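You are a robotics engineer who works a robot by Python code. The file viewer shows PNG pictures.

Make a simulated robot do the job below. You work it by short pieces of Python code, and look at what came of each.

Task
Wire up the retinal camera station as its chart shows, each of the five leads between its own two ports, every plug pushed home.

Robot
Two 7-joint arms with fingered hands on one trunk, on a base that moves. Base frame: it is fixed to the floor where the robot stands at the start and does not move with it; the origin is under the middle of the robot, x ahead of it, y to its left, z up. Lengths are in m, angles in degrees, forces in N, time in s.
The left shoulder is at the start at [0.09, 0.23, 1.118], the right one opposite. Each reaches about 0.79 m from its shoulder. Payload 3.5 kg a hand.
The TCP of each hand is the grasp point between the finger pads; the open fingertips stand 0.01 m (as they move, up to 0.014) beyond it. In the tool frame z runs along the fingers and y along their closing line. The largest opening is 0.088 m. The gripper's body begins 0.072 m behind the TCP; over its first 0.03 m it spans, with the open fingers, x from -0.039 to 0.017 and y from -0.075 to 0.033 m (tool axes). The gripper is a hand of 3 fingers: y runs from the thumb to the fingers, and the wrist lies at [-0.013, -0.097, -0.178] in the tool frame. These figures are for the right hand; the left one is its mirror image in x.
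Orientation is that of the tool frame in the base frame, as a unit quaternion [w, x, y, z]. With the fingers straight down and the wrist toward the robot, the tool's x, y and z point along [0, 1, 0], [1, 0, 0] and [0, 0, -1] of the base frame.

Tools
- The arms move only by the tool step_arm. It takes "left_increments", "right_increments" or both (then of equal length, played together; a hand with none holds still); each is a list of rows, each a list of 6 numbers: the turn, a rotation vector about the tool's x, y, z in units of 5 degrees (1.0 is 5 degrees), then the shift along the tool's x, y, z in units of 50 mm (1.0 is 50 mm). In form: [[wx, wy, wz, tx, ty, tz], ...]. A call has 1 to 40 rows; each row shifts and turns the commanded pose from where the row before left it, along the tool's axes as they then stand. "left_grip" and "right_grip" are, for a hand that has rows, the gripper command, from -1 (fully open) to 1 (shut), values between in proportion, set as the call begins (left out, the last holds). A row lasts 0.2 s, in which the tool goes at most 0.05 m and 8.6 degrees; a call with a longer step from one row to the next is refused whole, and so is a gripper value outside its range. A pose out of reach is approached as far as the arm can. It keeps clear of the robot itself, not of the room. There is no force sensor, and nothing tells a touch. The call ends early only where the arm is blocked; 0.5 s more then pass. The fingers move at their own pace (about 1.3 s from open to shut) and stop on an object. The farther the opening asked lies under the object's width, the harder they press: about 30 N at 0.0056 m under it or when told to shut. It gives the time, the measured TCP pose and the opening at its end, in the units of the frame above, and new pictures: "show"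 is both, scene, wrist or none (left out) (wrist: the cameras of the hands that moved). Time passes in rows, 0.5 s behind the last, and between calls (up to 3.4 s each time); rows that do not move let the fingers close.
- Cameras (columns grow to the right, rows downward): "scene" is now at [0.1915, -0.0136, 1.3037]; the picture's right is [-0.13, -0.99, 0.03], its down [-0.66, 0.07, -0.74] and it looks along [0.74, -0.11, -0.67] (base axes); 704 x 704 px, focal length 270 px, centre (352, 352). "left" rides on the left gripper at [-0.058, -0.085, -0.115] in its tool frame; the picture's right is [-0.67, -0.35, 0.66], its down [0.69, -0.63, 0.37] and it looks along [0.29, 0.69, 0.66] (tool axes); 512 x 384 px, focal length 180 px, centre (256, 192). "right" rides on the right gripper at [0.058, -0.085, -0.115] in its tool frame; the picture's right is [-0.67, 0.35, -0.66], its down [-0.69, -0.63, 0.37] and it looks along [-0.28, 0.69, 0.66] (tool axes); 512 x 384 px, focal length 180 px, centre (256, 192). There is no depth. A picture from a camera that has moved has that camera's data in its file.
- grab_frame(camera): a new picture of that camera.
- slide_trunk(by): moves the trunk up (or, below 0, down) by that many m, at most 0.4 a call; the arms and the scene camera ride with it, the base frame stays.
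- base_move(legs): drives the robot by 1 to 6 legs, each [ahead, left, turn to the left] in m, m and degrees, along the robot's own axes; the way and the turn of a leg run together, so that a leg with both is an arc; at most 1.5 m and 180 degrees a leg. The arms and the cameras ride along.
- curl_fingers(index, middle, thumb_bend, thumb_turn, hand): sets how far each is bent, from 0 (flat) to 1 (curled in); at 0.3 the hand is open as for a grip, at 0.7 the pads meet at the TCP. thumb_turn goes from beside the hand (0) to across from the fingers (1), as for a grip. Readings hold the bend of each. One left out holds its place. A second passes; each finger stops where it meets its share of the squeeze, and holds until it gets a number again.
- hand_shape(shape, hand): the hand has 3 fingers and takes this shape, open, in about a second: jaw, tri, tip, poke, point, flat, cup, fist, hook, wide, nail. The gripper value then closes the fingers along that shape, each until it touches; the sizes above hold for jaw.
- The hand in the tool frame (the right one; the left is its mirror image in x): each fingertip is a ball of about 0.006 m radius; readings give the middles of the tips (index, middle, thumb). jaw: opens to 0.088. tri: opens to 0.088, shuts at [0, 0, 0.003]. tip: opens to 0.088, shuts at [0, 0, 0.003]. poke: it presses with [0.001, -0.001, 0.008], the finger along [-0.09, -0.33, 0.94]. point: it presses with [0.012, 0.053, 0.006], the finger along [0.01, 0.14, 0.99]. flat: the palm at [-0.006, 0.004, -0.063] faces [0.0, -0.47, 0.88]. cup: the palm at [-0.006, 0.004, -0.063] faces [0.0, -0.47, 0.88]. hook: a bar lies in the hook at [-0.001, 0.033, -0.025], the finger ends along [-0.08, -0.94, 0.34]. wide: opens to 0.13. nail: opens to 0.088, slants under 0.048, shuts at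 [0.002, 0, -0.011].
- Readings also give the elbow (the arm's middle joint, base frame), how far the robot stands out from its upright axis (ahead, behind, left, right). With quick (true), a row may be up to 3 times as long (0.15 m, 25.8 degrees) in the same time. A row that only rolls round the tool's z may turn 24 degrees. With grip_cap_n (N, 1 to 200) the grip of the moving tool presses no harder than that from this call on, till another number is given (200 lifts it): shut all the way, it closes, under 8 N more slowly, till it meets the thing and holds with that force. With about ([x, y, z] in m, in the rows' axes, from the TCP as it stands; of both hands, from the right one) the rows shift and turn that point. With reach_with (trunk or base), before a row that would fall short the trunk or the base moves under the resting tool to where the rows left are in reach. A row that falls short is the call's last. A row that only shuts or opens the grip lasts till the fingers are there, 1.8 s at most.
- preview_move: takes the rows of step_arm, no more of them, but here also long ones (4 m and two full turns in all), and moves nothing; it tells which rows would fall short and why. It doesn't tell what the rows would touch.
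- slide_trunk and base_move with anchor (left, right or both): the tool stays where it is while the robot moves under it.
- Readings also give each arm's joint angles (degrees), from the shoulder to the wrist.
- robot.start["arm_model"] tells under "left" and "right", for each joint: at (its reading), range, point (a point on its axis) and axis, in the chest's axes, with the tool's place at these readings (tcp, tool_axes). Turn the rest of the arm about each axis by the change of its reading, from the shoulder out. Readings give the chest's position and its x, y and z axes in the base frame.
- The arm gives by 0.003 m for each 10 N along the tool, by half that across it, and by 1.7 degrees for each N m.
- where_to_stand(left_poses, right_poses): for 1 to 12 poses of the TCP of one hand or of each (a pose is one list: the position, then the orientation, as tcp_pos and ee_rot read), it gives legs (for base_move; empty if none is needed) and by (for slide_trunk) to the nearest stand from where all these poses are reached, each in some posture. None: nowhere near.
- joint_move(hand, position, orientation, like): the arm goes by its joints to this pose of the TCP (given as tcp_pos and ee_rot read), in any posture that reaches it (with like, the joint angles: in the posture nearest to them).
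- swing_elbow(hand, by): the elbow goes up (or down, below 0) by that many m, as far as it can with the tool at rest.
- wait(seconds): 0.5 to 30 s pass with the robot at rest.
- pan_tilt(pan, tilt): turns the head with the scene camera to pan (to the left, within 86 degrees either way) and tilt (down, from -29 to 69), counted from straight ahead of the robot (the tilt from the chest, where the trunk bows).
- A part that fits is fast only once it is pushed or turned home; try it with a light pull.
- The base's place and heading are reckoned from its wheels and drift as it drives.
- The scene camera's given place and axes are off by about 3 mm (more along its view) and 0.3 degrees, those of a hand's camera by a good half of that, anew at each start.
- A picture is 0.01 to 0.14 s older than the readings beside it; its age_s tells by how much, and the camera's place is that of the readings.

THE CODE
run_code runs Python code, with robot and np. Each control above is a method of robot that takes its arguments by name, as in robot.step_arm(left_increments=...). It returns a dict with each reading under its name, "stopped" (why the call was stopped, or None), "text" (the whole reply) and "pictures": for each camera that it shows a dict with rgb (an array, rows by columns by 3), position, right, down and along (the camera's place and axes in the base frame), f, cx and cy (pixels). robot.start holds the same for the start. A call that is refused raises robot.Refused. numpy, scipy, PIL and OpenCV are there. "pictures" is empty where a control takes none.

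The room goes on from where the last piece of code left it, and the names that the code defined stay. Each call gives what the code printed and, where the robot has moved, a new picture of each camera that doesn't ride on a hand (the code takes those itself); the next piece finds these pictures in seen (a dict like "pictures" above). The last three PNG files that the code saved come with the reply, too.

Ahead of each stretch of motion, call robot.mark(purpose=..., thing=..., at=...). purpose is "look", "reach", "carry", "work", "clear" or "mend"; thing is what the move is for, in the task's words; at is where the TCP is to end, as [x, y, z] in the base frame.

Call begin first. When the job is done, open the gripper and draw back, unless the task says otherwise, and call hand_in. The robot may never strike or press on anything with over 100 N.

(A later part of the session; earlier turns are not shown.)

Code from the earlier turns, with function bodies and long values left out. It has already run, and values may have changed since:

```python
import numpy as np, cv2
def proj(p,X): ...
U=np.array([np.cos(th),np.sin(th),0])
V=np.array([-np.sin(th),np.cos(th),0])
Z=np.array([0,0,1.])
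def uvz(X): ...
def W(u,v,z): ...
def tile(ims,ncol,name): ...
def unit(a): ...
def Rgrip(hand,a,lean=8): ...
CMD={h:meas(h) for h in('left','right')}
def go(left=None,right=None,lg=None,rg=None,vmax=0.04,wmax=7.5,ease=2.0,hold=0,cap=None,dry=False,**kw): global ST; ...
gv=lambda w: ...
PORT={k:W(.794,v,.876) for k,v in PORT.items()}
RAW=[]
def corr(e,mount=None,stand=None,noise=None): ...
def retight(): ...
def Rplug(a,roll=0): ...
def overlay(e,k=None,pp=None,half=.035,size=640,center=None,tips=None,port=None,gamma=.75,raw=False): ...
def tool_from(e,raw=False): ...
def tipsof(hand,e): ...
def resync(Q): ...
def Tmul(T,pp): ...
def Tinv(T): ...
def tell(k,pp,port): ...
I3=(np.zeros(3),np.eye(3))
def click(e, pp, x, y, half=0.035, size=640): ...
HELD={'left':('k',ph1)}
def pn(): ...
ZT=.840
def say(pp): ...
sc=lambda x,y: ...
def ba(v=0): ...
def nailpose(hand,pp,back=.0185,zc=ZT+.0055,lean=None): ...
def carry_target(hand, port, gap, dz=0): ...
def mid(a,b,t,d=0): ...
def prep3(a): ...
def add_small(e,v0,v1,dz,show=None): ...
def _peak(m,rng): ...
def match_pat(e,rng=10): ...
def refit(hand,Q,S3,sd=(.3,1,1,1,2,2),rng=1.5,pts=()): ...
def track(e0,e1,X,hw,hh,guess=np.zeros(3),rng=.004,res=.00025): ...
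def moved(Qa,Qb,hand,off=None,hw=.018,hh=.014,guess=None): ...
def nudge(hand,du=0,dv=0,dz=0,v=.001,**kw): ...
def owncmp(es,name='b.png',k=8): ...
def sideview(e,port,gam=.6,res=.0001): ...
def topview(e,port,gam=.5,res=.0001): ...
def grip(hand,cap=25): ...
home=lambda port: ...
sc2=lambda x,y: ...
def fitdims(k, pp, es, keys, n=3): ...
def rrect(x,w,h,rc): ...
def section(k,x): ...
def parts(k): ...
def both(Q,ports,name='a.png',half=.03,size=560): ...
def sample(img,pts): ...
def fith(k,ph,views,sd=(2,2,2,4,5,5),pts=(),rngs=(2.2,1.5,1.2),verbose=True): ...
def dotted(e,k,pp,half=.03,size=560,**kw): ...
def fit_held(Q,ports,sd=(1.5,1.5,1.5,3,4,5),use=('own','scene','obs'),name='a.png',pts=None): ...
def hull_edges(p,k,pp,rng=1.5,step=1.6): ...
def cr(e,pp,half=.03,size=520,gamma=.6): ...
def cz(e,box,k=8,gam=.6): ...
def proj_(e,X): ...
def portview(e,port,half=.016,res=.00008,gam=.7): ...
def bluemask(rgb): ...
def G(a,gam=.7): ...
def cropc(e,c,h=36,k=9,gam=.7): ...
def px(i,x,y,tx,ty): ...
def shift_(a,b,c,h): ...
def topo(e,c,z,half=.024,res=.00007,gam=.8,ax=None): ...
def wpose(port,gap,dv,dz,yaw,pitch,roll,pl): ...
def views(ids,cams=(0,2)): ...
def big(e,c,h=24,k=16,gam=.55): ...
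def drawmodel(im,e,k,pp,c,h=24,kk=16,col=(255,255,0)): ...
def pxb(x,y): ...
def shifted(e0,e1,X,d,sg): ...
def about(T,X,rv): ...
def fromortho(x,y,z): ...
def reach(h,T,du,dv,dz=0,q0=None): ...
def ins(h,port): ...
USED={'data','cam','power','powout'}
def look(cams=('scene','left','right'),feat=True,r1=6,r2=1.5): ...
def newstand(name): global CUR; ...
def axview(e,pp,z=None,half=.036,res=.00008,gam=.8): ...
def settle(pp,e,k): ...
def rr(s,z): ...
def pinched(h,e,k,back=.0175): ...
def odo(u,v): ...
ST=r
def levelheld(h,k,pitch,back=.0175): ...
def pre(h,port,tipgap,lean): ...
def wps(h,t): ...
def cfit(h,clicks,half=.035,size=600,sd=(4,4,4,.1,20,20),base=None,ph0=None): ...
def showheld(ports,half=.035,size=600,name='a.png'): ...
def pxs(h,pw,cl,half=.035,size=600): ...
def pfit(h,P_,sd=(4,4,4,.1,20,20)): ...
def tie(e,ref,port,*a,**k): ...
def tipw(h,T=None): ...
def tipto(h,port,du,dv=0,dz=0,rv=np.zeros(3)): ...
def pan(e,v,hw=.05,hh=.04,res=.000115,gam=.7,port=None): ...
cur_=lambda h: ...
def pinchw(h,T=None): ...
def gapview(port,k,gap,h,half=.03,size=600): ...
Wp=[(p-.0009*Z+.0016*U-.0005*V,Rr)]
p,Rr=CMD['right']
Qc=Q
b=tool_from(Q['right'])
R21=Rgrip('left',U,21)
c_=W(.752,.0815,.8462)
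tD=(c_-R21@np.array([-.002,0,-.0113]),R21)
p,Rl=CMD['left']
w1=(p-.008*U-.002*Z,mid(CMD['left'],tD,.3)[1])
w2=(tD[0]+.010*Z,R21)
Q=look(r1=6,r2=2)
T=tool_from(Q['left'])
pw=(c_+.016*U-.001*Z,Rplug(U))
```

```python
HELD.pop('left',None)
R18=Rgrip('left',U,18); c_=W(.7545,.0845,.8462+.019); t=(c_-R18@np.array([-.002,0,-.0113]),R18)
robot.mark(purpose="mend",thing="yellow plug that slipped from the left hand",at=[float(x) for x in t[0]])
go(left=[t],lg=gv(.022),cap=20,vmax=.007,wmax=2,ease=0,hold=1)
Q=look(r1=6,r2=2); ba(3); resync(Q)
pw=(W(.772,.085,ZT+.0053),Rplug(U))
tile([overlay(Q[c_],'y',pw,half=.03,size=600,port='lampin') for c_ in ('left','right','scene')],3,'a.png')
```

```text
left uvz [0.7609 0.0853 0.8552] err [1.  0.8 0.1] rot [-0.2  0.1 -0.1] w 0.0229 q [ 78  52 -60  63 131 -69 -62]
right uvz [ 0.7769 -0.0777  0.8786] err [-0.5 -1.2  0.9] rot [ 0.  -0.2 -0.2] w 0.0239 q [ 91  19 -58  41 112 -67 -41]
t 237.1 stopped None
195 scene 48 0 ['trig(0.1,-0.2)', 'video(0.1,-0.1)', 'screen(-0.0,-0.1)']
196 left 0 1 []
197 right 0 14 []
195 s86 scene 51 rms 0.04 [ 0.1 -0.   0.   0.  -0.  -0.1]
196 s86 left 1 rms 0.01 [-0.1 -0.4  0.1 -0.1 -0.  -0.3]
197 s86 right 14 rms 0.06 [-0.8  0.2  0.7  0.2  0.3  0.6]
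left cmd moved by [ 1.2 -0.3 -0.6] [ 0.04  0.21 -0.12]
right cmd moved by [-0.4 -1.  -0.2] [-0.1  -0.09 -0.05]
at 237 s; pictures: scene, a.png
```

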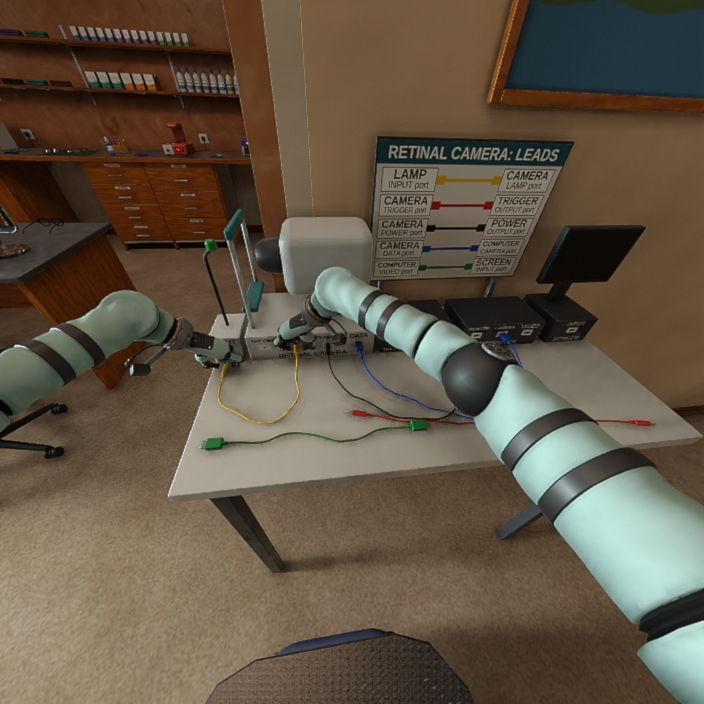

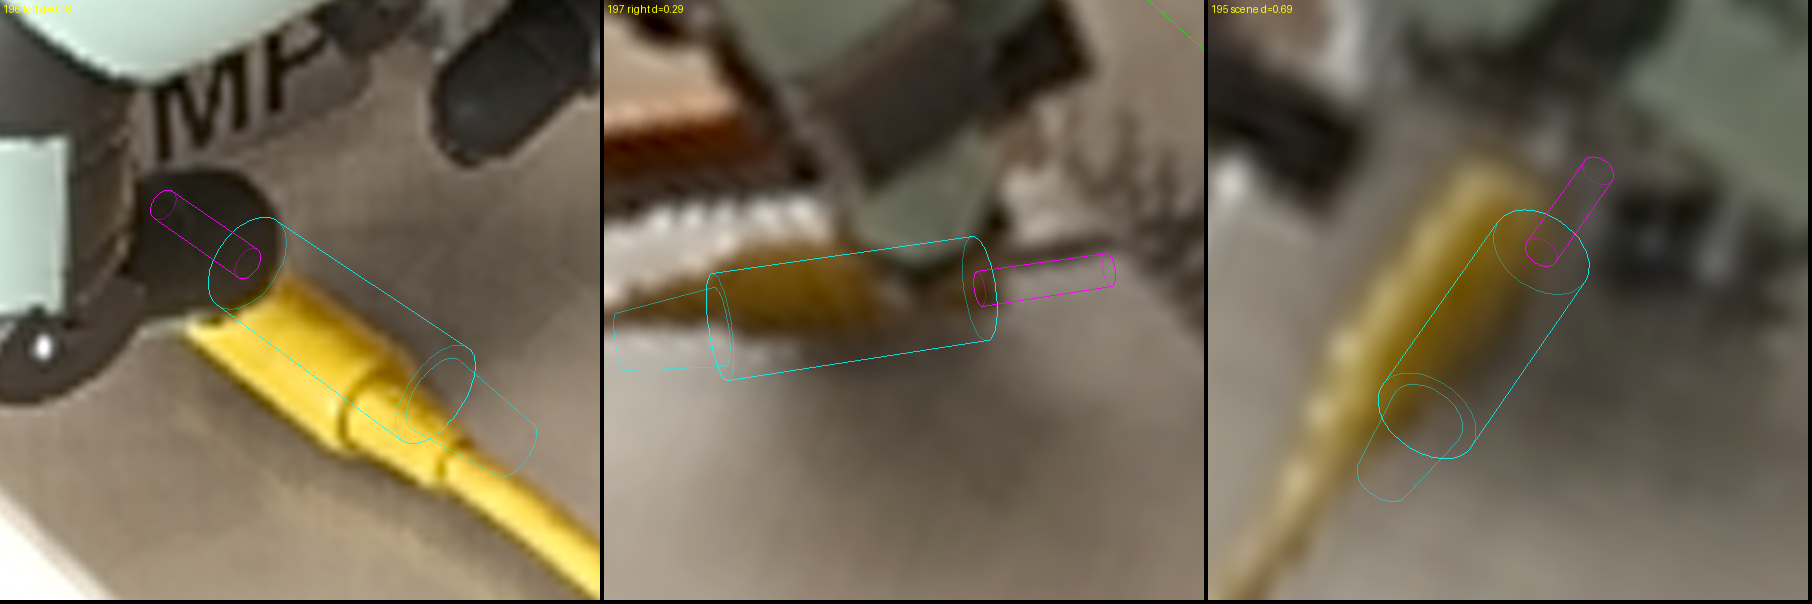

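```python
def wfit(k,pw,cl,h,half=.03,size=600,sd=(6,8,1.5,.1,1,15)):
    o='left' if h=='right' else 'right'; cam=dict(own=h,obs=o,scene='scene')
    pts=[(Q[cam[u_]],I3,np.array([x*1e-3,0,0]),click(Q[cam[u_]],pw,a,b,half,size),sg) for u_,x,(a,b),sg in cl]
    p2=fith(k,pw,[],sd=sd,pts=pts,rngs=(1,1))
    print('res px',[np.round(proj(corr(e),p2[0]+p2[1]@X)-px,1).tolist() for e,_,X,px,_ in pts]); say(p2); return p2
print(I3)
pY=wfit('y',pw,[('own',-37,(455,465),.5),('own',-27,(368,402),.5),('scene',0,(289,178),.6),('scene',-27,(170,355),.6),('scene',-37,(114,425),.6),('obs',14,(506,247),.6),('obs',0,(381,268),.6),('obs',-27,(146,290),.6)],'left')
tile([overlay(Q[c_],'y',pY,half=.03,size=600,port='lampin') for c_ in ('left','right','scene')],3,'a.png')
```

```text
(array([0., 0., 0.]), array([[1., 0., 0.],
       [0., 1., 0.],
       [0., 0., 1.]]))
change [ 2.52  5.44  0.67  0.    0.58 -1.82] +- [0.65 1.33 0.84 0.1  1.04 3.29] tip sd [2.1  0.96] n [] med []
res px [[-0.3, 1.1], [0.3, -0.1], [0.9, 1.5], [0.4, 0.8], [0.7, 0.3], [0.4, 0.1], [0.7, -0.3], [-0.4, -1.5]]
front [0.7745 0.0904 0.846 ] heading -1.8 pitch -0.6 roll -0.0
at 237 s; pictures: a.png
```

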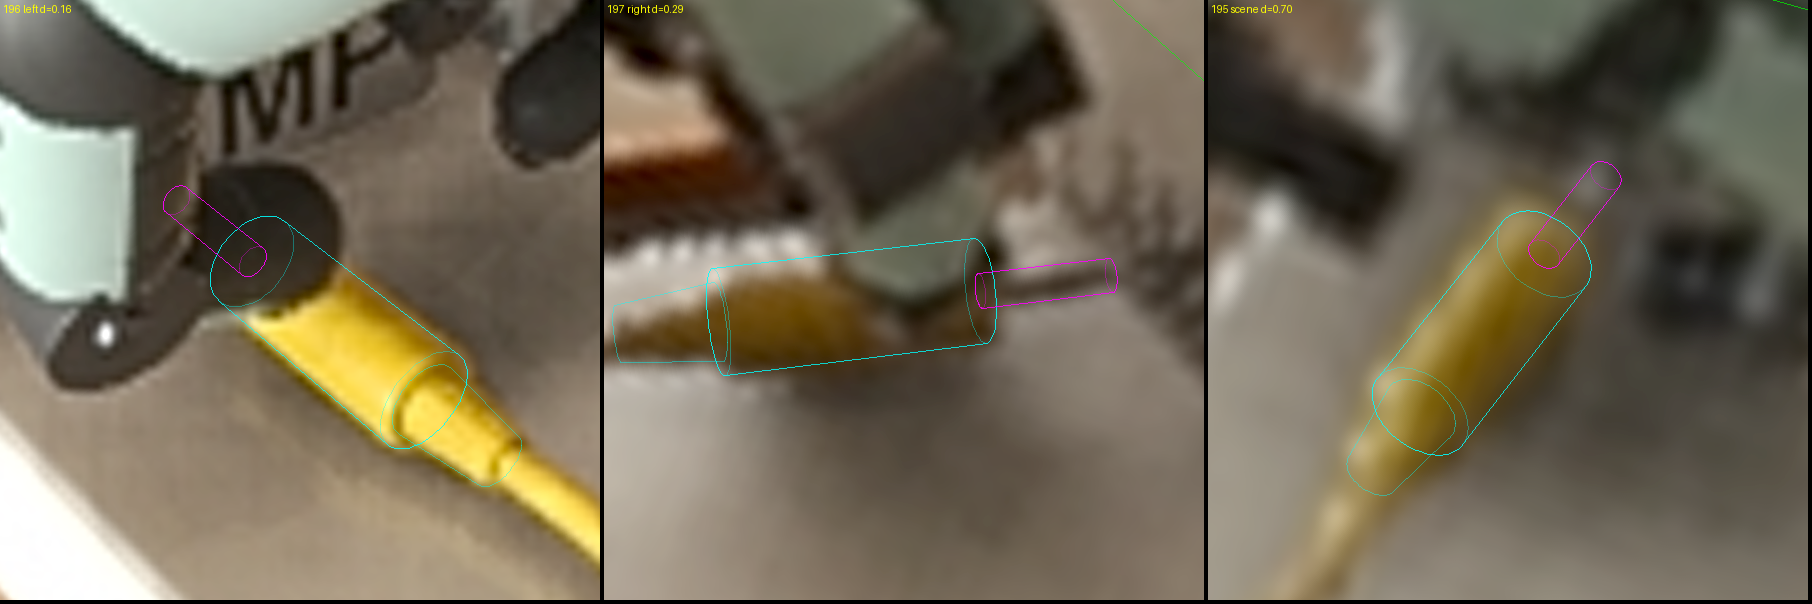

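```python
g=nailpose('left',pY,back=.0185,zc=.8438,lean=20)
robot.mark(purpose="mend",thing="yellow plug that slipped from the left hand",at=[float(x) for x in g[0]])
go(left=[(g[0]+.014*Z,g[1]),g],vmax=.005,wmax=2)
Q=look(r1=6,r2=2); ba(3)
T=tool_from(Q['left']); print('cmd-now',np.round((uvz(CMD['left'][0])-uvz(T[0]))*1000,2), ST['left_fingertips'], np.round([uvz(t) for t in tipsof('left',Q['left'])],4))
tile([overlay(Q[c_],'y',pY,half=.03,size=600,tips=tipsof('left',Q['left'])[[0,2]]) for c_ in ('left','right','scene')],3,'a.png')
```

```text
left uvz [0.7619 0.0916 0.8369] err [0.1 0.8 3. ] rot [-0.  -0.1  0.1] w 0.023 q [ 75  52 -59  62 130 -68 -67]
right uvz [ 0.7766 -0.0779  0.8786] err [-0.4 -0.4  1.1] rot [ 0.1 -0.1 -0.1] w 0.0239 q [ 91  19 -58  41 112 -67 -41]
t 238.7 stopped None
198 scene 48 0 ['trig(0.1,-0.1)', 'video(-0.1,-0.0)', 'screen(-0.1,-0.1)']
199 left 0 0 []
200 right 0 14 []
197 s86 right 14 rms 0.06 [-0.8  0.2  0.6  0.2  0.3  0.6]
198 s87 scene 51 rms 0.04 [ 0.1  0.  -0.1 -0.  -0.  -0.1]
200 s87 right 14 rms 0.06 [-0.7  0.2  0.6  0.1  0.3  0.6]
cmd-now [-0.31  0.39 -3.36] [[-0.0016, 0.0167, -0.0107], [0.0071, -0.0037, -0.0393], [-0.0025, -0.0183, -0.0118]] [[0.7564 0.0739 0.8468]
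 [0.7555 0.0944 0.8766]
 [0.7563 0.109  0.8474]]
at 239 s; pictures: scene, a.png
```

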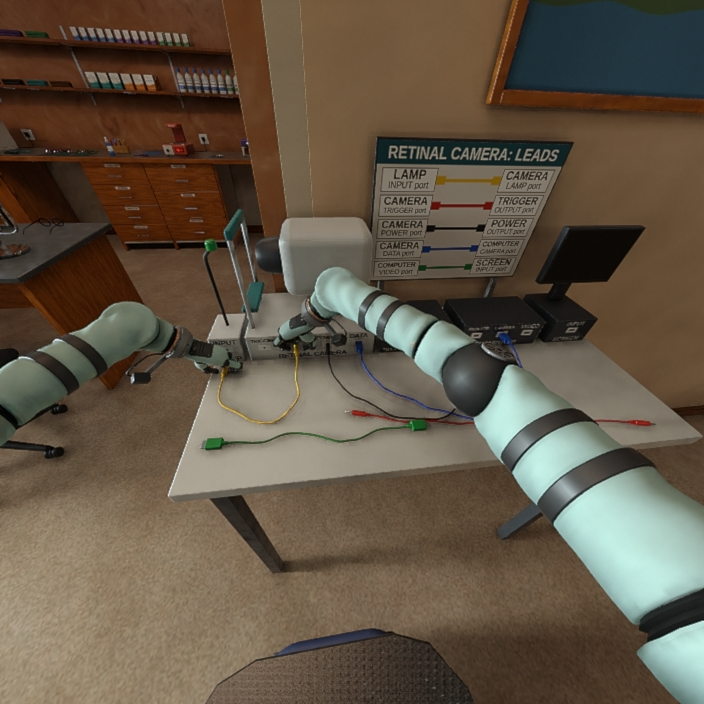

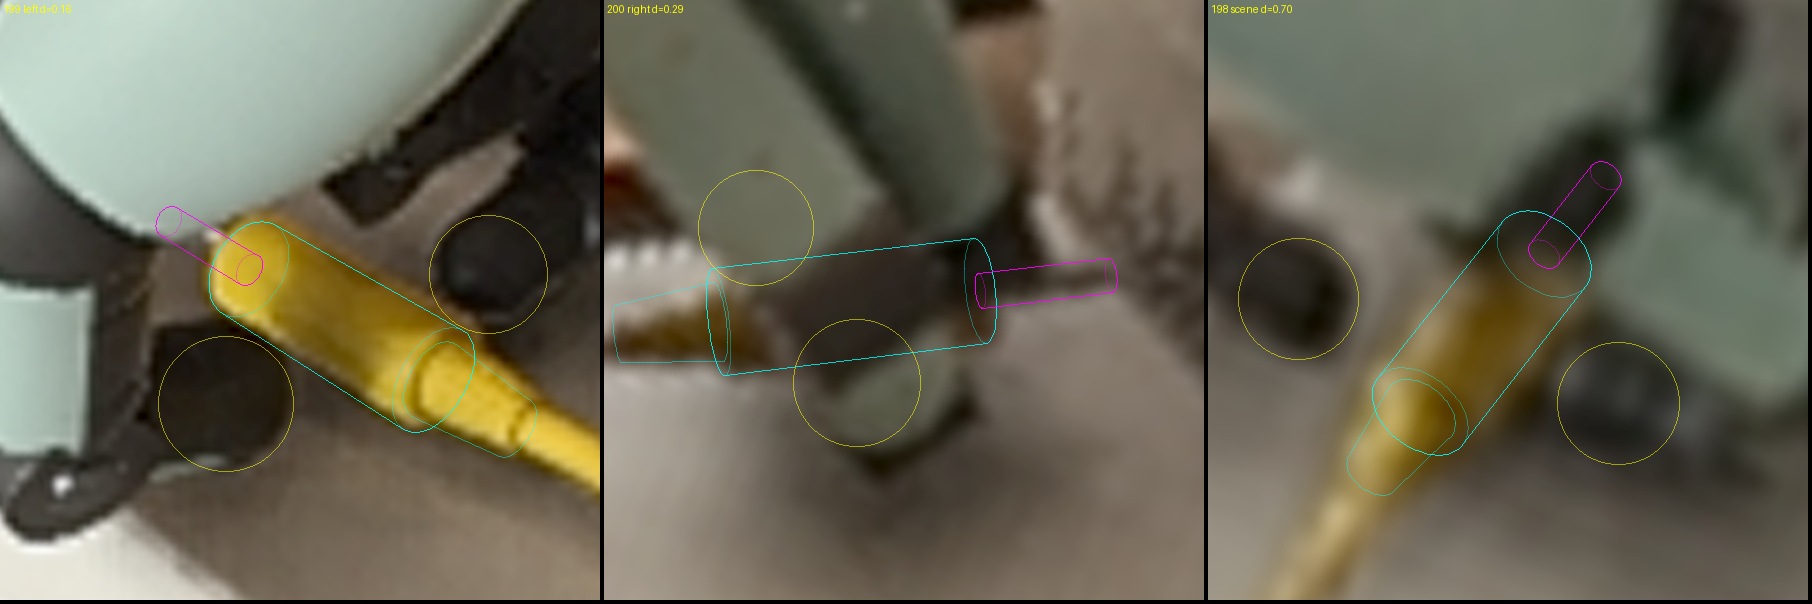

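```python
p,Rl=CMD['left']
robot.mark(purpose="mend",thing="yellow plug for LAMP INPUT",at=[float(x) for x in p])
go(left=[(p+.0015*Z,Rl)],lg=1.0,cap=5,ease=0,hold=4)
r=go(left=[CMD['left']],lg=1.0,cap=13,ease=0,hold=1); print(r['left_fingertips'])
T=(CMD['left'][0]+.0018*Z,CMD['left'][1]); HELD['left']=('y',Tmul(Tinv(T),(pY[0]-.0005*V,Rplug(unit(pY[1][:,0]*[1,1,0])))))
t=tipto('left','lampin',-.0055,0,-.0005,Z*1.8+V*2)
robot.mark(purpose="carry",thing="yellow plug to LAMP INPUT",at=[float(x) for x in t[0]])
go(left=[(CMD['left'][0]+.012*Z-.003*U-.001*V,Rl),t],vmax=.007,wmax=2)
Q=look(r1=6,r2=2); tie(Q['left'],RAW[169],'lampin',.109,.853,.006,.009); retight(); ba(3); resync(Q)
showheld({'left':'lampin'},half=.03)
tile([overlay(Q['right'],center=PORT['lampin']-.008*U,half=.018,size=800,raw=True,gamma=.6)],1,'c.png')
```

```text
left uvz [0.7619 0.0927 0.8358] err [0.1 1.9 0.4] rot [-0.3  0.2  0.1] w 0.009 q [ 75  51 -58  61 130 -68 -67]
right uvz [ 0.7768 -0.0777  0.8782] err [-0.1 -0.2  0.7] rot [ 0.1  0.  -0.1] w 0.0239 q [ 91  19 -58  41 112 -67 -41]
t 240.1 stopped None
left uvz [0.7615 0.0915 0.8376] err [-0.3  0.6  2.2] rot [-0.3  0.2  0.1] w 0.0059 q [ 75  52 -58  62 130 -68 -67]
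right uvz [ 0.7764 -0.078   0.8786] err [-0.6 -0.5  1.1] rot [ 0.1 -0.1 -0.1] w 0.0239 q [ 91  18 -58  41 112 -67 -41]
t 241.0 stopped None
[[-0.005, 0.0073, -0.011], [0.007, -0.0031, -0.0491], [-0.001, -0.0109, -0.0119]]
left uvz [0.7569 0.0842 0.874 ] err [-0.3  1.1  0.1] rot [ 0.  -0.1  0.1] w 0.0048 q [ 79  54 -61  66 132 -69 -59]
right uvz [ 0.7768 -0.0777  0.8784] err [-0.1 -0.2  0.9] rot [ 0.1 -0.1 -0.1] w 0.0239 q [ 91  18 -58  41 112 -67 -41]
t 243.1 stopped None
201 scene 48 0 ['trig(0.1,-0.1)', 'video(-0.0,0.0)', 'screen(-0.2,-0.1)']
202 left 0 0 []
203 right 0 14 []
tie 202 0.96 [0.37 2.92]
201 s90 scene 51 rms 0.04 [ 0.1 -0.  -0.   0.   0.   0. ]
202 s90 left 1 rms 0.04 [ 1.  -0.2  1.8 -0.6 -1.3  0.2]
203 s90 right 14 rms 0.05 [-0.8  0.2  0.5  0.3  0.3  0.4]
left cmd moved by [-1.1  0.1  0.9] [ 0.07 -0.06 -0.12]
right cmd moved by [ 0.1  0.1 -0.2] [ 0.    0.01 -0.01]
left tip-port mm [-6.67  0.01  0.49] yaw -0.1 pitch -1.9 roll 0.0
   tips in plug frame [[-19.3, -5.9, -0.6], [-19.5, 10.5, 0.3]]
at 243 s; pictures: scene, a.png, c.png
```

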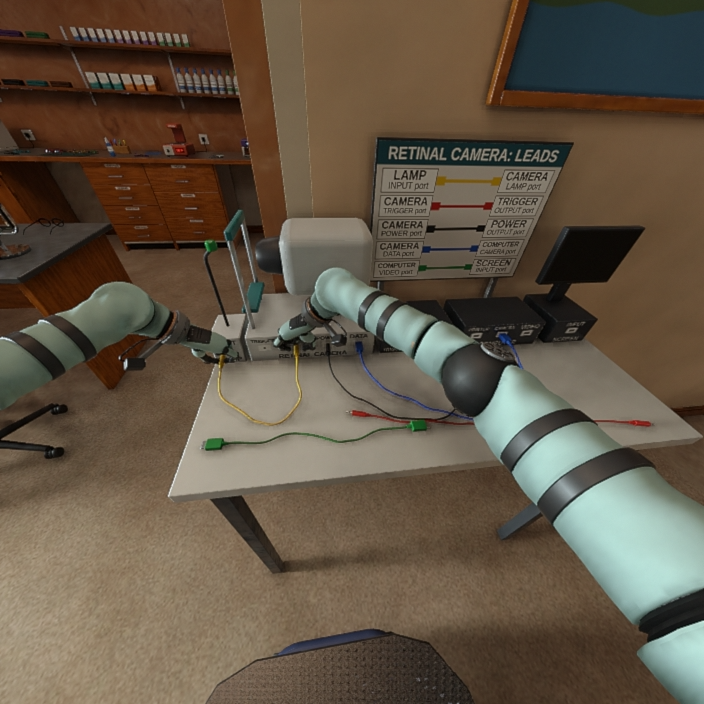

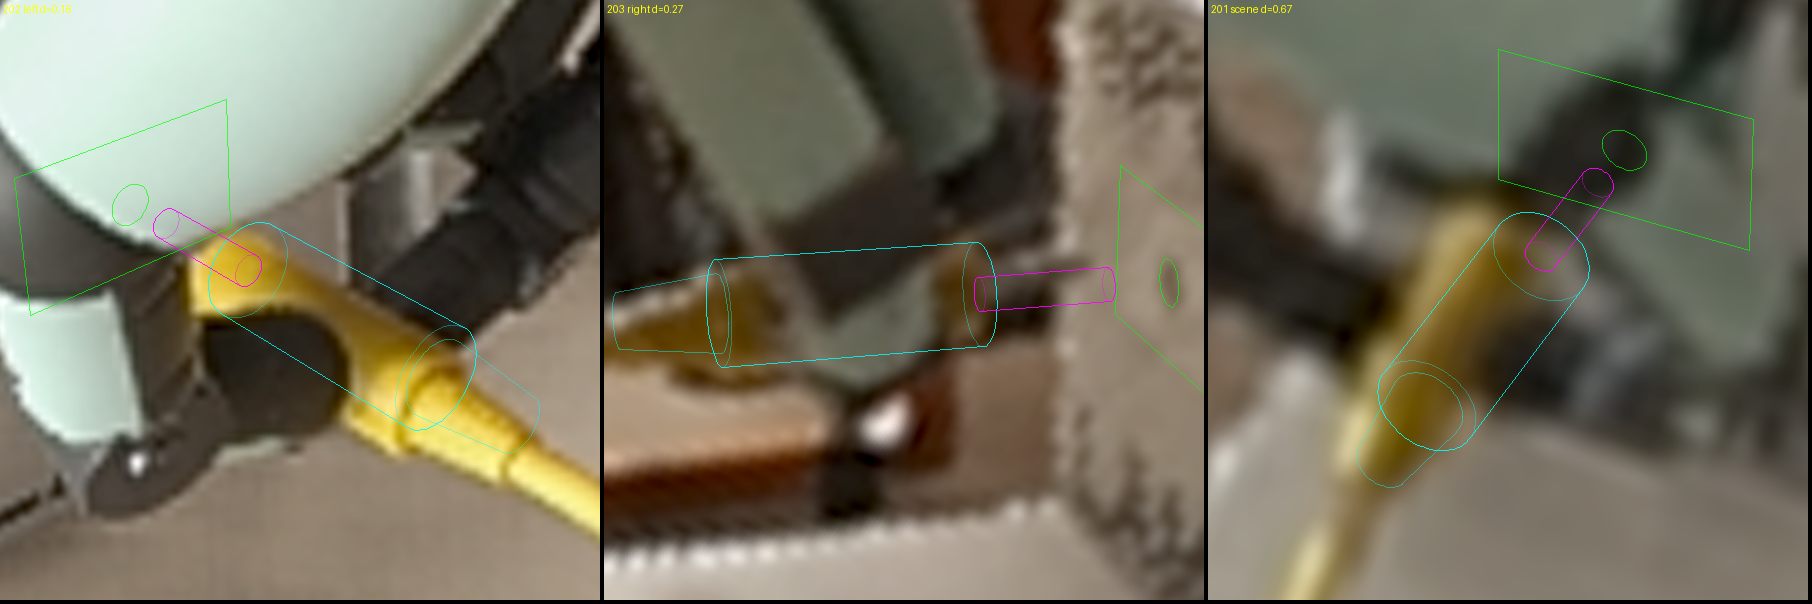

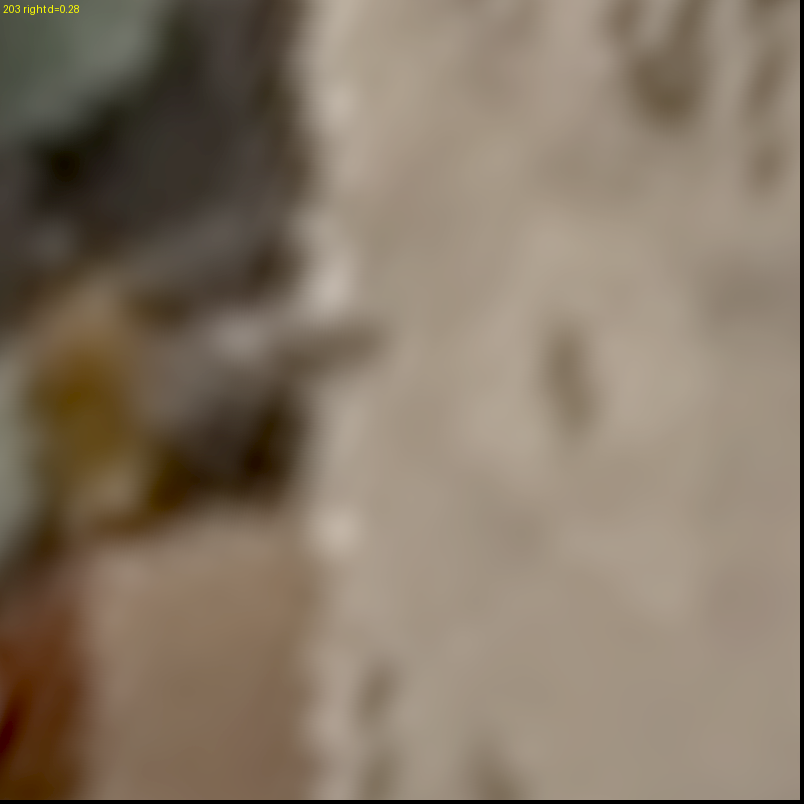

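```python
PL=pxs('left',cur_('left'),[('own',-37,(517,462),.5),('own',-27,(420,400),.5),('own',0,(228,272),.7),('obs',14,(486,268),.4),('obs',0,(371,285),.5),('obs',-27,(101,332),.6),('obs',-37,(8,345),.6),('scene',0,(270,228),.6),('scene',-27,(184,400),.5),('scene',-37,(147,480),.5)],half=.03)
pfit('left',PL); showheld({'left':'lampin'},half=.03)
tile([pan(Q['left'],.075),pan(RAW[169],.075)],2,'b.png')
```

```text
change [-0.4   2.8   0.37 -0.   -4.7   1.2 ] +- [0.32 0.62 0.6  0.1  1.19 1.38] tip sd [0.9  0.85] n [] med []
res px [[-0.3, 1.5], [0.6, -0.2], [0.8, -0.2], [0.5, 0.2], [-0.0, -0.6], [0.7, 0.1], [0.3, -0.2], [2.1, 0.3], [0.9, 0.5], [0.4, -0.1]]
left tip-port mm [-7.06  3.1   2.02] yaw 1.1 pitch 2.8 roll 0.0
   tips in plug frame [[-19.1, -8.3, 0.6], [-18.9, 8.1, 1.4]]
at 243 s; pictures: a.png, b.png
```

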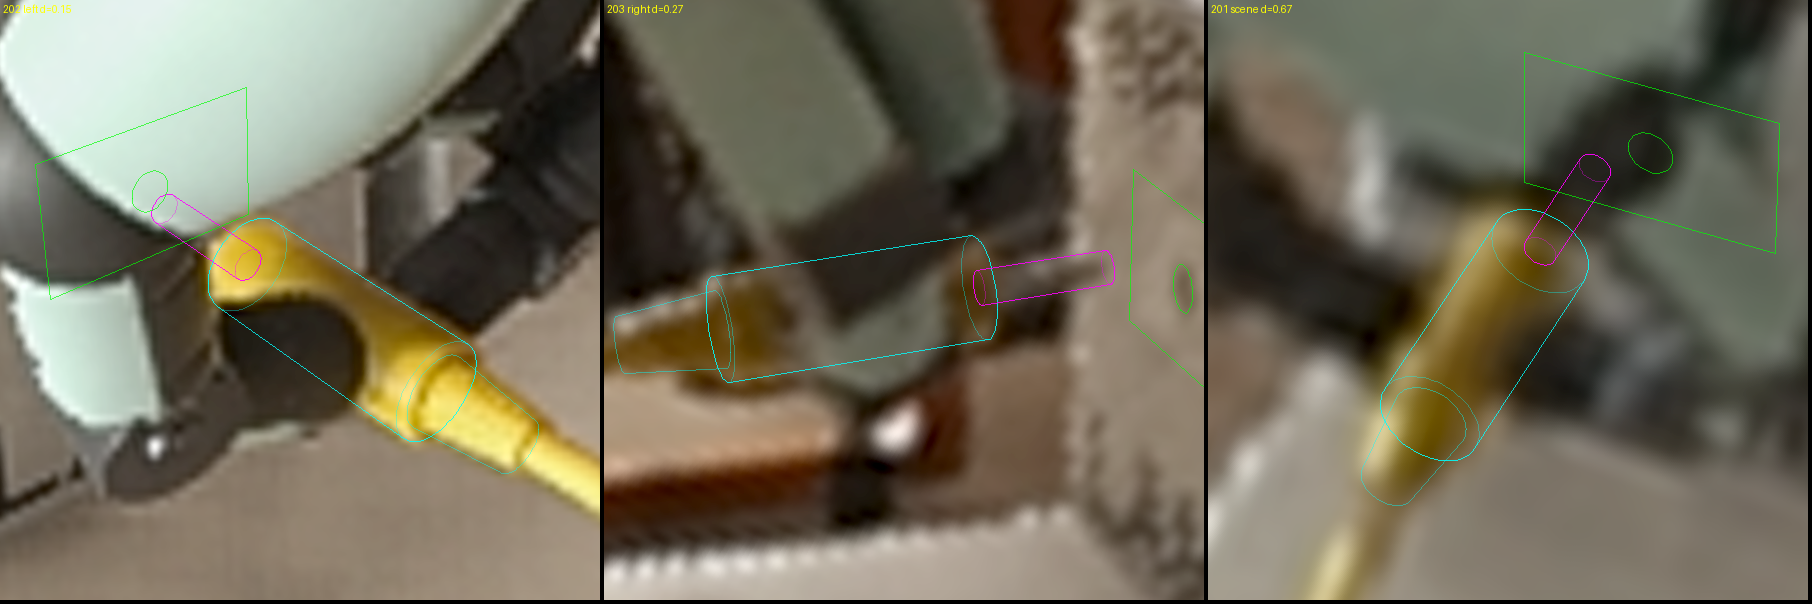

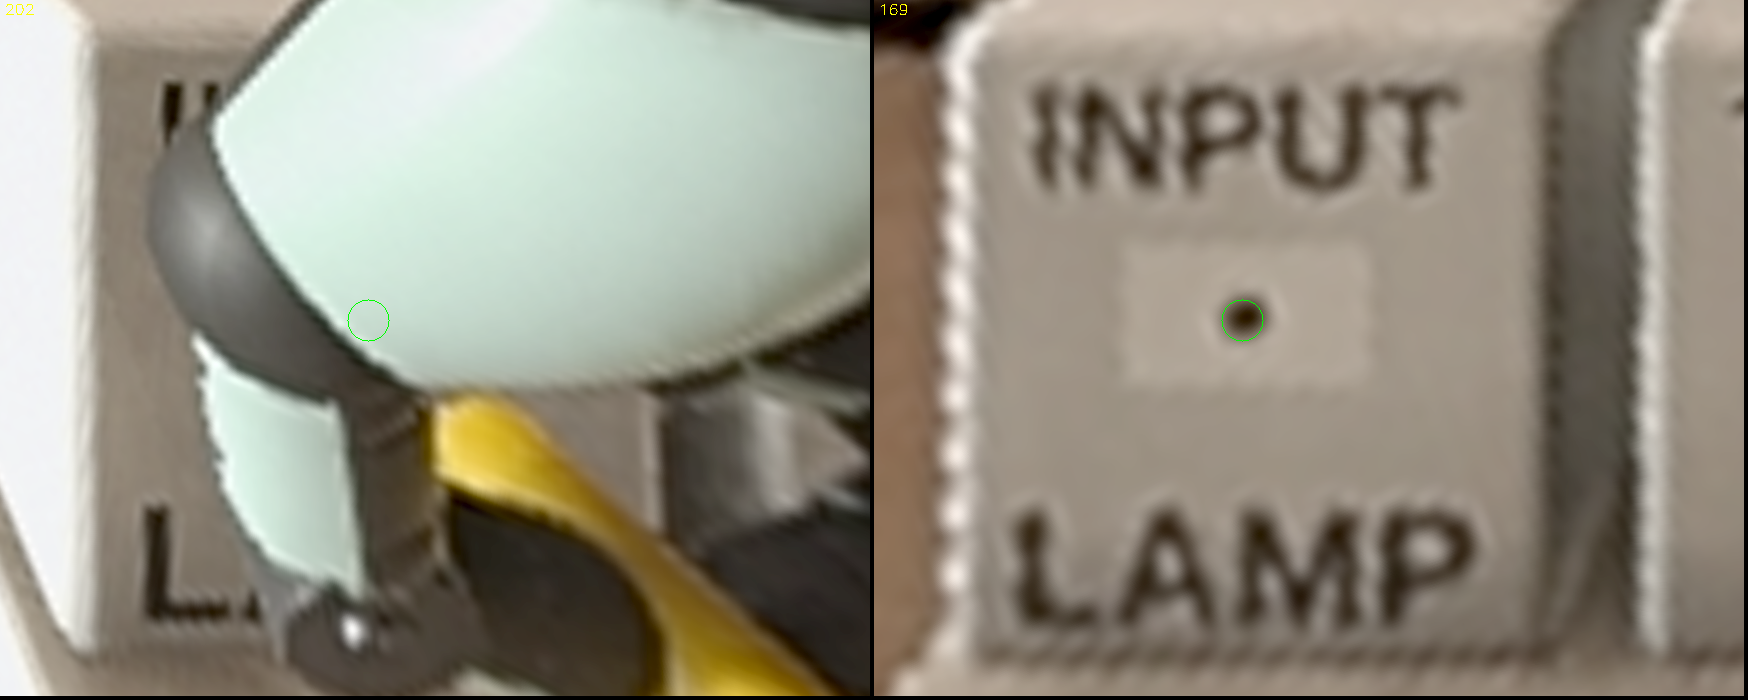

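```python
def chroma(e,k):
    a=e['raw']['rgb'].astype(np.float32); R_,G_,B_=a[...,0],a[...,1],a[...,2]; s=a.mean(-1)+12
    m={'y':((R_+G_)/2-B_)/s,'r':(R_-(G_+B_)/2)/s,'g':(G_-(R_+B_)/2)/s,'b':(B_-(R_+G_)/2)/s}[k]
    g=np.clip(m*200,0,255).astype(np.uint8); e2=dict(e); e2['raw']=dict(e['raw']); e2['raw']['rgb']=np.stack([g,g,g],-1); return e2
Q['left']['obs']['lampin']=(proj(corr(Q['left']),PORT['lampin']+.0008*Z),.1); ba(2); pfit('left',PL)
pw=cur_('left'); tell('y',pw,'lampin')
tile([overlay(chroma(Q[c_],'y'),'y',pw,half=.03,size=600,port='lampin',gamma=1) for c_ in ('left','right','scene')]+[overlay(chroma(RAW[i],'y'),'y',home('lamp'),half=.03,size=600,port='lamp',gamma=1) for i in (203,202,201)],3,'a.png')
```

```text
202 s90 left 1 rms 0.03 [ 0.7 -0.1  1.3 -0.4 -0.9  0.2]
203 s90 right 14 rms 0.05 [-0.8  0.2  0.5  0.3  0.3  0.4]
change [ 0.16 -0.06  0.38  0.   -0.31 -0.24] +- [0.3  0.55 0.46 0.1  1.02 1.29] tip sd [0.81 0.65] n [] med []
res px [[-0.5, 1.7], [0.3, 0.0], [0.3, -0.2], [0.4, 0.1], [-0.2, -0.7], [0.5, 0.1], [0.1, -0.2], [2.0, 0.4], [0.8, 0.7], [0.3, 0.1]]
tip-port mm [-7.21  3.19  1.85] yaw 0.8 pitch 3.1 roll 0.1
at 243 s; pictures: a.png
```

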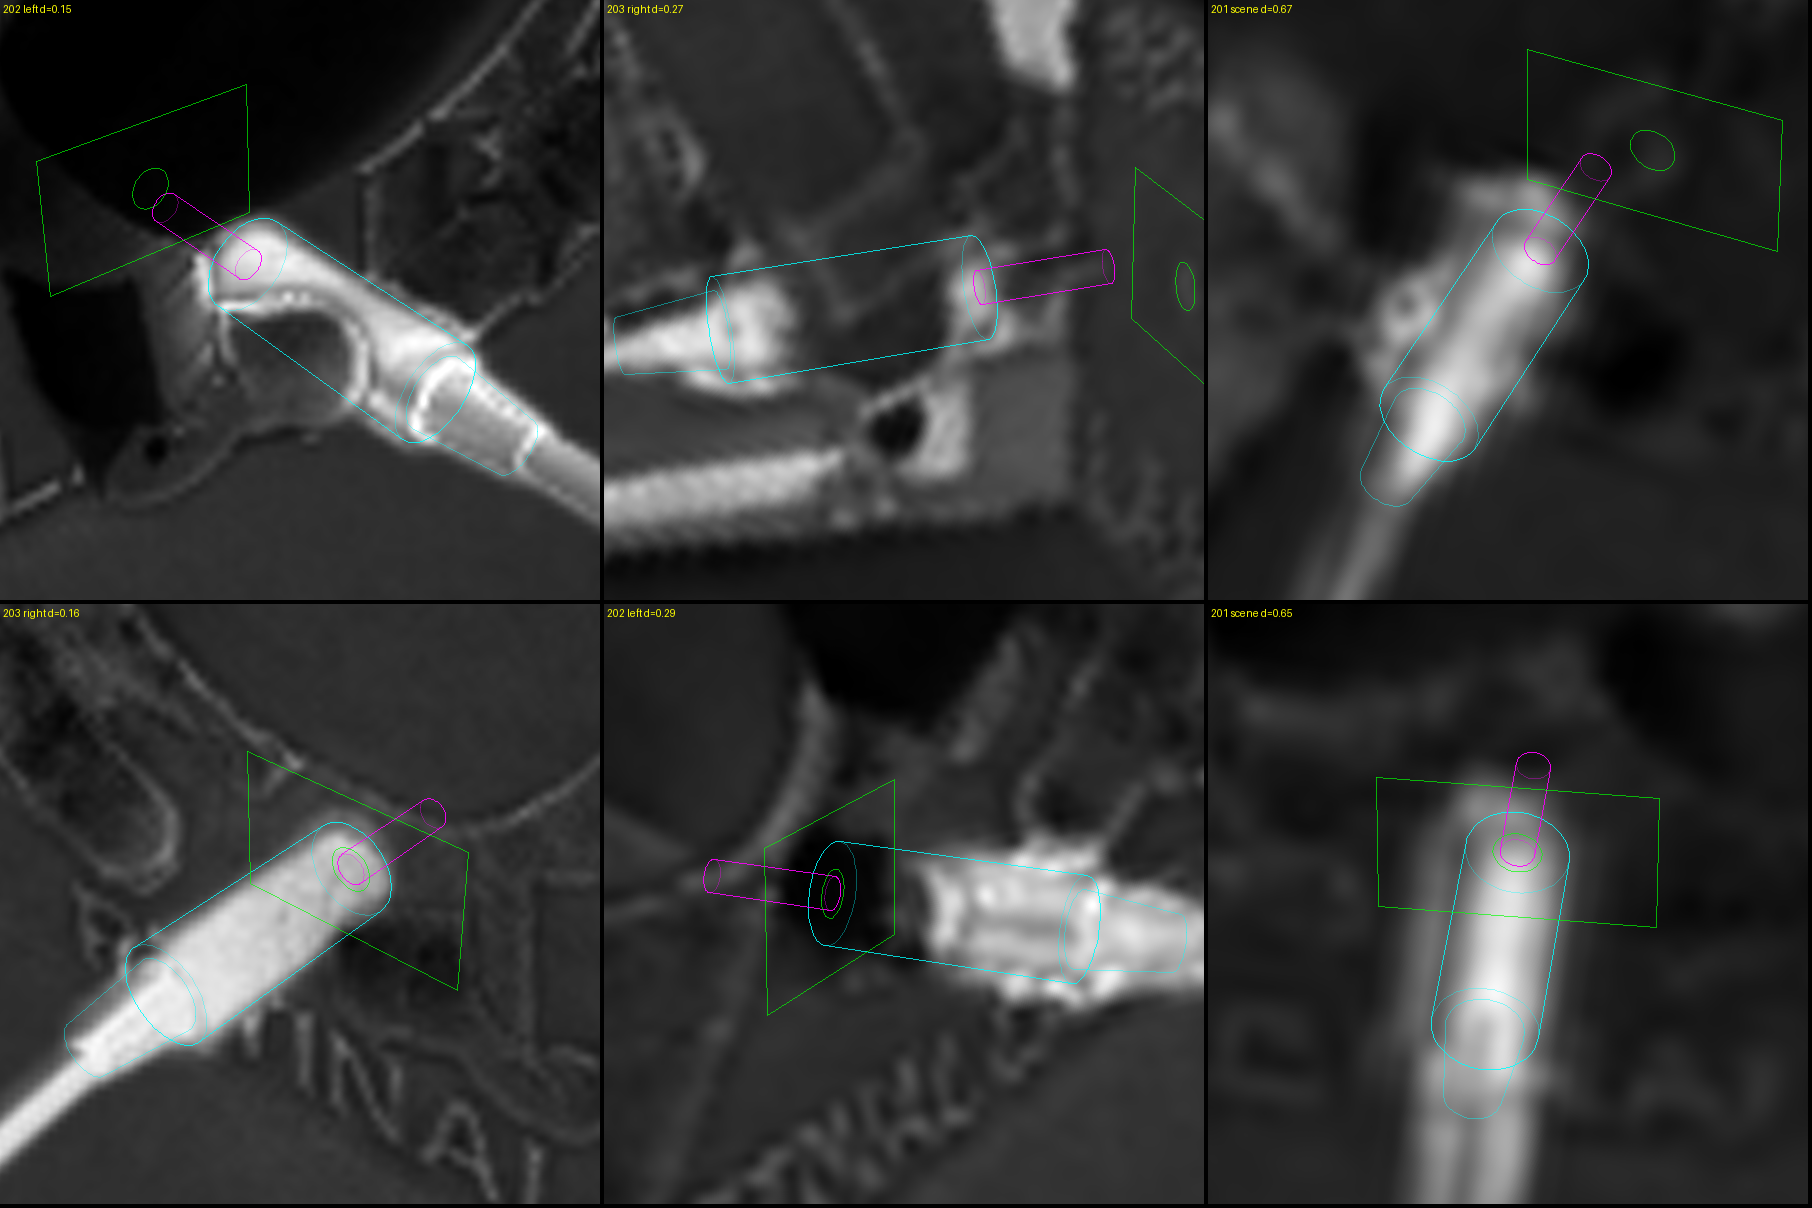

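```python
resync(Q)
p,Rl=CMD['left']; t=(p+.0055*U-.0038*V-.0016*Z,Rl)
robot.mark(purpose="carry",thing="yellow plug to LAMP INPUT",at=[float(x) for x in t[0]])
go(left=[t],vmax=.003)
Q=look(r1=6,r2=2); tie(Q['left'],RAW[169],'lampin',.109,.853,.006,.009); retight(); ba(3)
print('cmd-now',np.round((uvz(CMD['left'][0])-uvz(tool_from(Q['left'])[0]))*1000,2))
showheld({'left':'lampin'},half=.03)
pw=cur_('left')
tile([overlay(Q['right'],center=PORT['lampin']-.008*U,half=.018,size=800,raw=True,gamma=.6),overlay(chroma(Q['scene'],'y'),'y',pw,half=.03,size=800,port='lampin',gamma=1)],2,'c.png')
```

```text
left cmd moved by [-0.3  0.2 -0.6] [0.01 0.02 0.  ]
right cmd moved by [-0. -0.  0.] [ 0. -0.  0.]
left uvz [0.7631 0.0804 0.8731] err [1.8 0.8 0.5] rot [-0.2 -0.1  0.2] w 0.0048 q [ 80  53 -61  63 132 -70 -60]
right uvz [ 0.7768 -0.0776  0.8783] err [-0.2 -0.2  1. ] rot [ 0.1 -0.1 -0.1] w 0.0239 q [ 91  18 -58  41 112 -67 -41]
t 244.3 stopped None
204 scene 48 0 ['trig(0.1,-0.0)', 'video(0.2,0.0)', 'screen(0.1,-0.1)']
205 left 0 1 []
206 right 0 14 []
tie 205 0.95 [0.22 0.52]
204 s91 scene 51 rms 0.04 [-0. -0.  0. -0. -0. -0.]
205 s91 left 2 rms 0.02 [ 0.3 -0.   0.2 -0.2 -0.2  0.1]
206 s91 right 14 rms 0.05 [-0.7  0.2  0.5  0.3  0.3  0.5]
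cmd-now [-0.92 -1.71  0.1 ]
left tip-port mm [-0.8   1.14  0.13] yaw 0.9 pitch 3.0 roll -0.0
   tips in plug frame [[-19.2, -8.3, 0.3], [-19.0, 8.1, 1.2]]
at 244 s; pictures: scene, a.png, c.png
```

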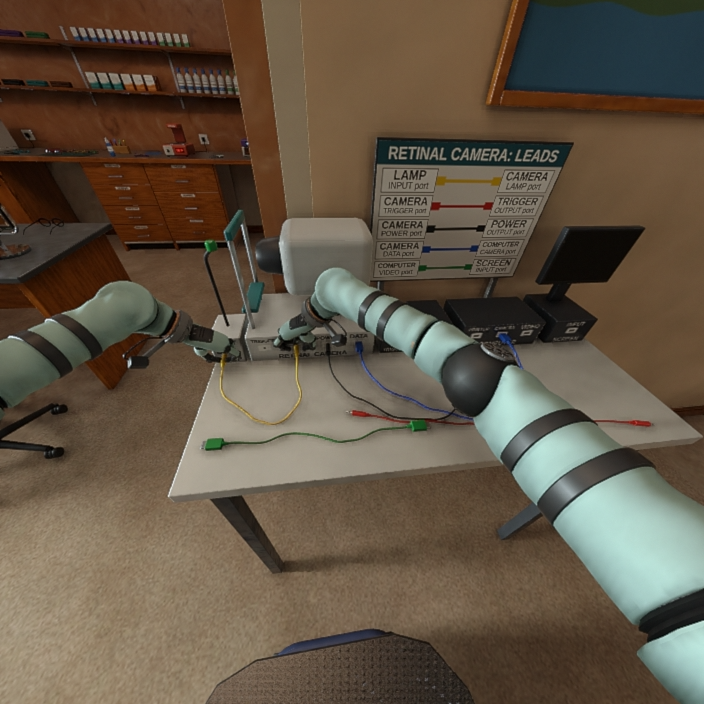

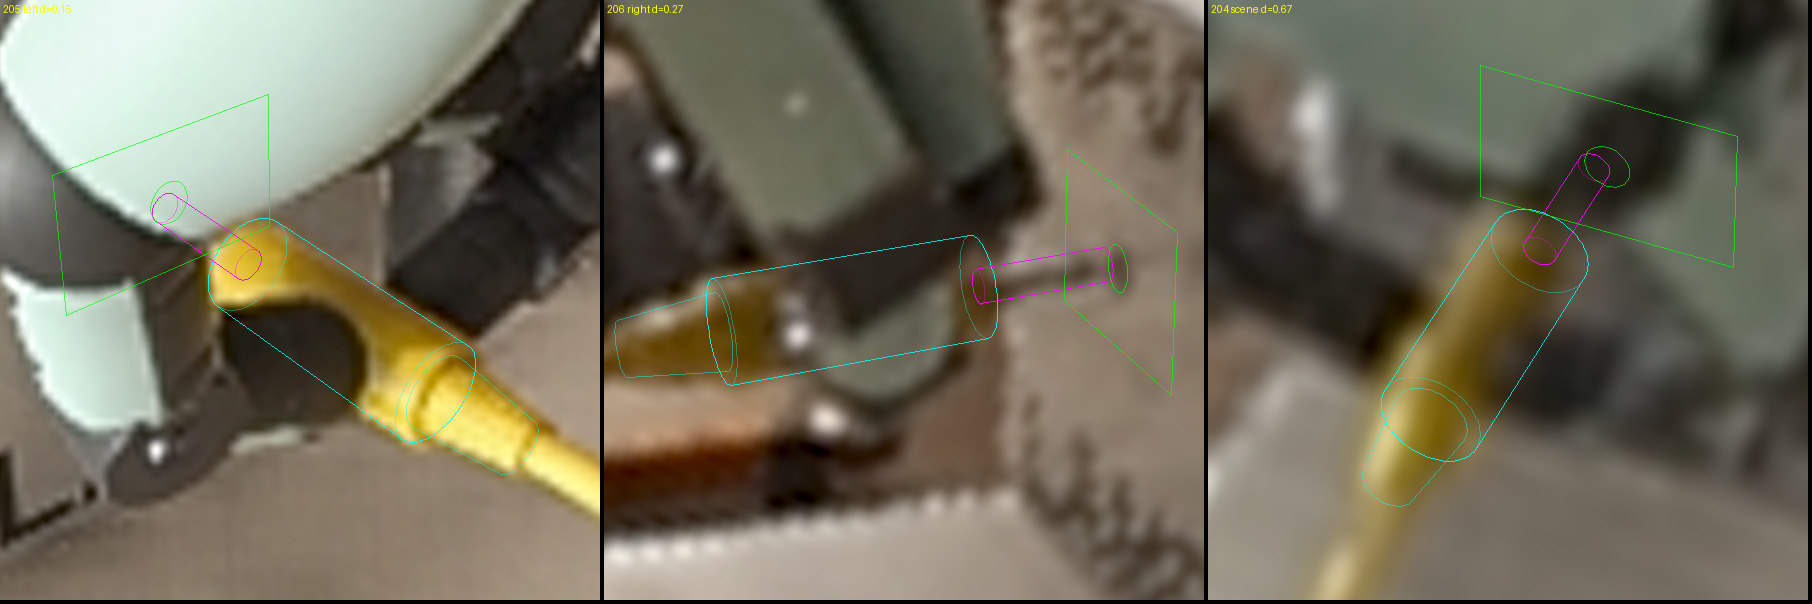

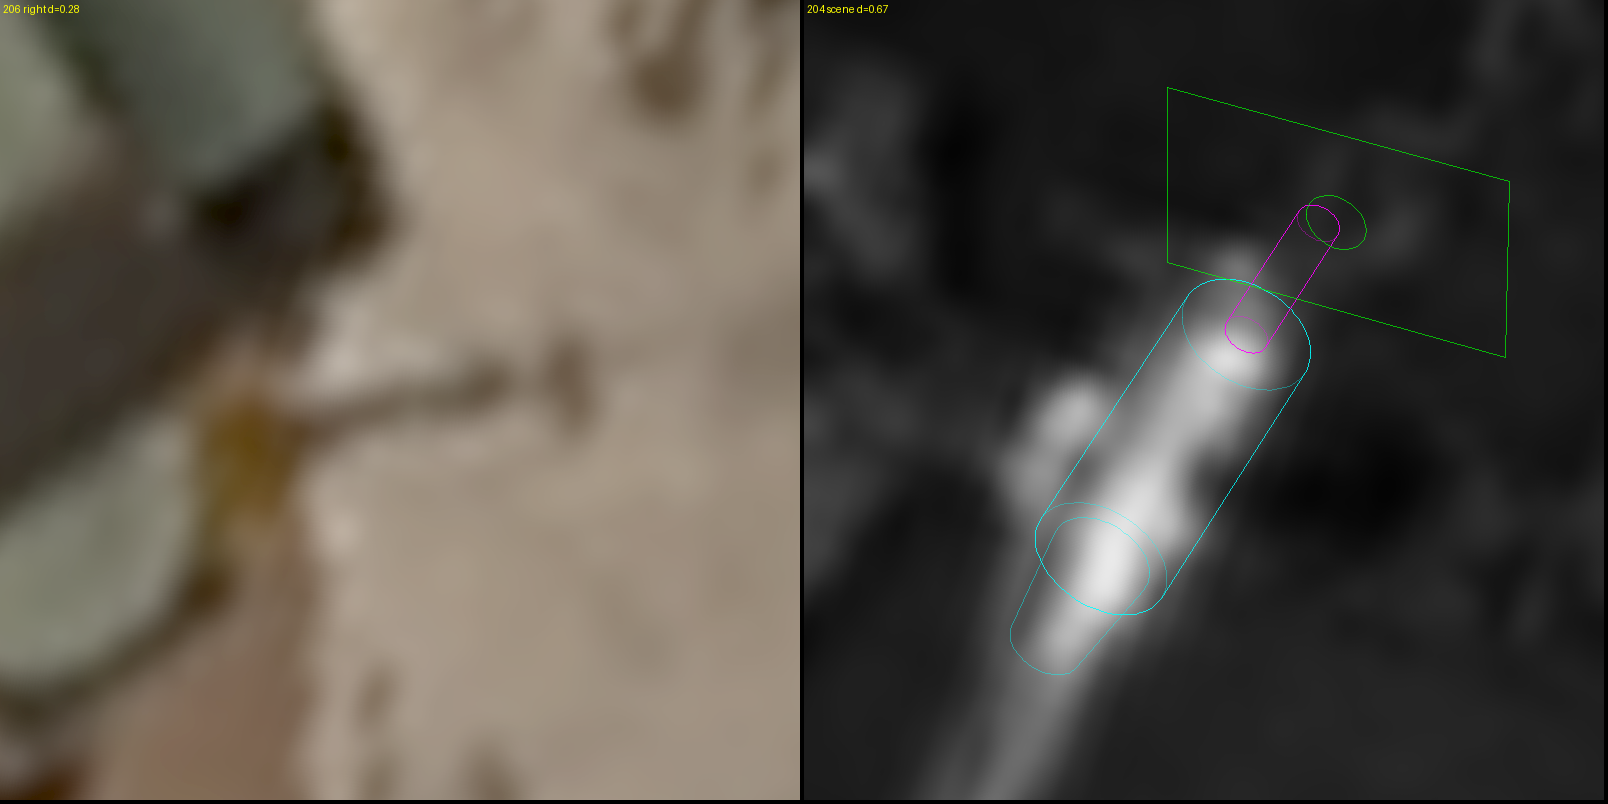

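```python
p,Rl=CMD['left']; Wp=[(p-.0012*V-.0002*U+.0001*Z,Rl),(p-.0012*V+.005*U+.0001*Z,Rl)]
robot.mark(purpose="work",thing="yellow plug into LAMP INPUT",at=[float(x) for x in Wp[-1][0]])
go(left=Wp,vmax=.0011)
Q=look(r1=6,r2=2); tie(Q['left'],RAW[169],'lampin',.109,.853,.006,.009); retight(); ba(3)
print('cmd-now',np.round((uvz(CMD['left'][0])-uvz(tool_from(Q['left'])[0]))*1000,2))
showheld({'left':'lampin'},half=.03)
tile([overlay(Q['right'],center=PORT['lampin']-.008*U,half=.018,size=800,raw=True,gamma=.6)],1,'c.png')
```

```text
left uvz [0.7663 0.0792 0.8739] err [0.  0.8 1.2] rot [-0.2 -0.1  0.2] w 0.0048 q [ 80  52 -61  61 132 -70 -61]
right uvz [ 0.7767 -0.0778  0.8785] err [-0.3 -0.4  1.2] rot [ 0.1 -0.1 -0.1] w 0.0239 q [ 91  18 -58  41 112 -67 -41]
t 246.0 stopped None
207 scene 48 0 ['trig(0.0,-0.1)', 'video(-0.0,0.0)', 'screen(0.0,-0.2)']
208 left 0 1 []
209 right 0 14 []
tie 208 0.94 [0.37 1.72]
207 s92 scene 51 rms 0.04 [ 0.1  0.   0.  -0.   0.1  0. ]
208 s92 left 2 rms 0.06 [ 0.4  0.1  1.1 -0.4 -0.6  0.3]
209 s92 right 14 rms 0.05 [-0.7  0.2  0.5  0.4  0.3  0.5]
cmd-now [-0.11 -0.67 -1.16]
left tip-port mm [ 3.36 -1.14  1.54] yaw 0.8 pitch 3.0 roll -0.0
   tips in plug frame [[-19.2, -8.3, 0.3], [-19.0, 8.1, 1.2]]
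at 246 s; pictures: scene, a.png, c.png
```

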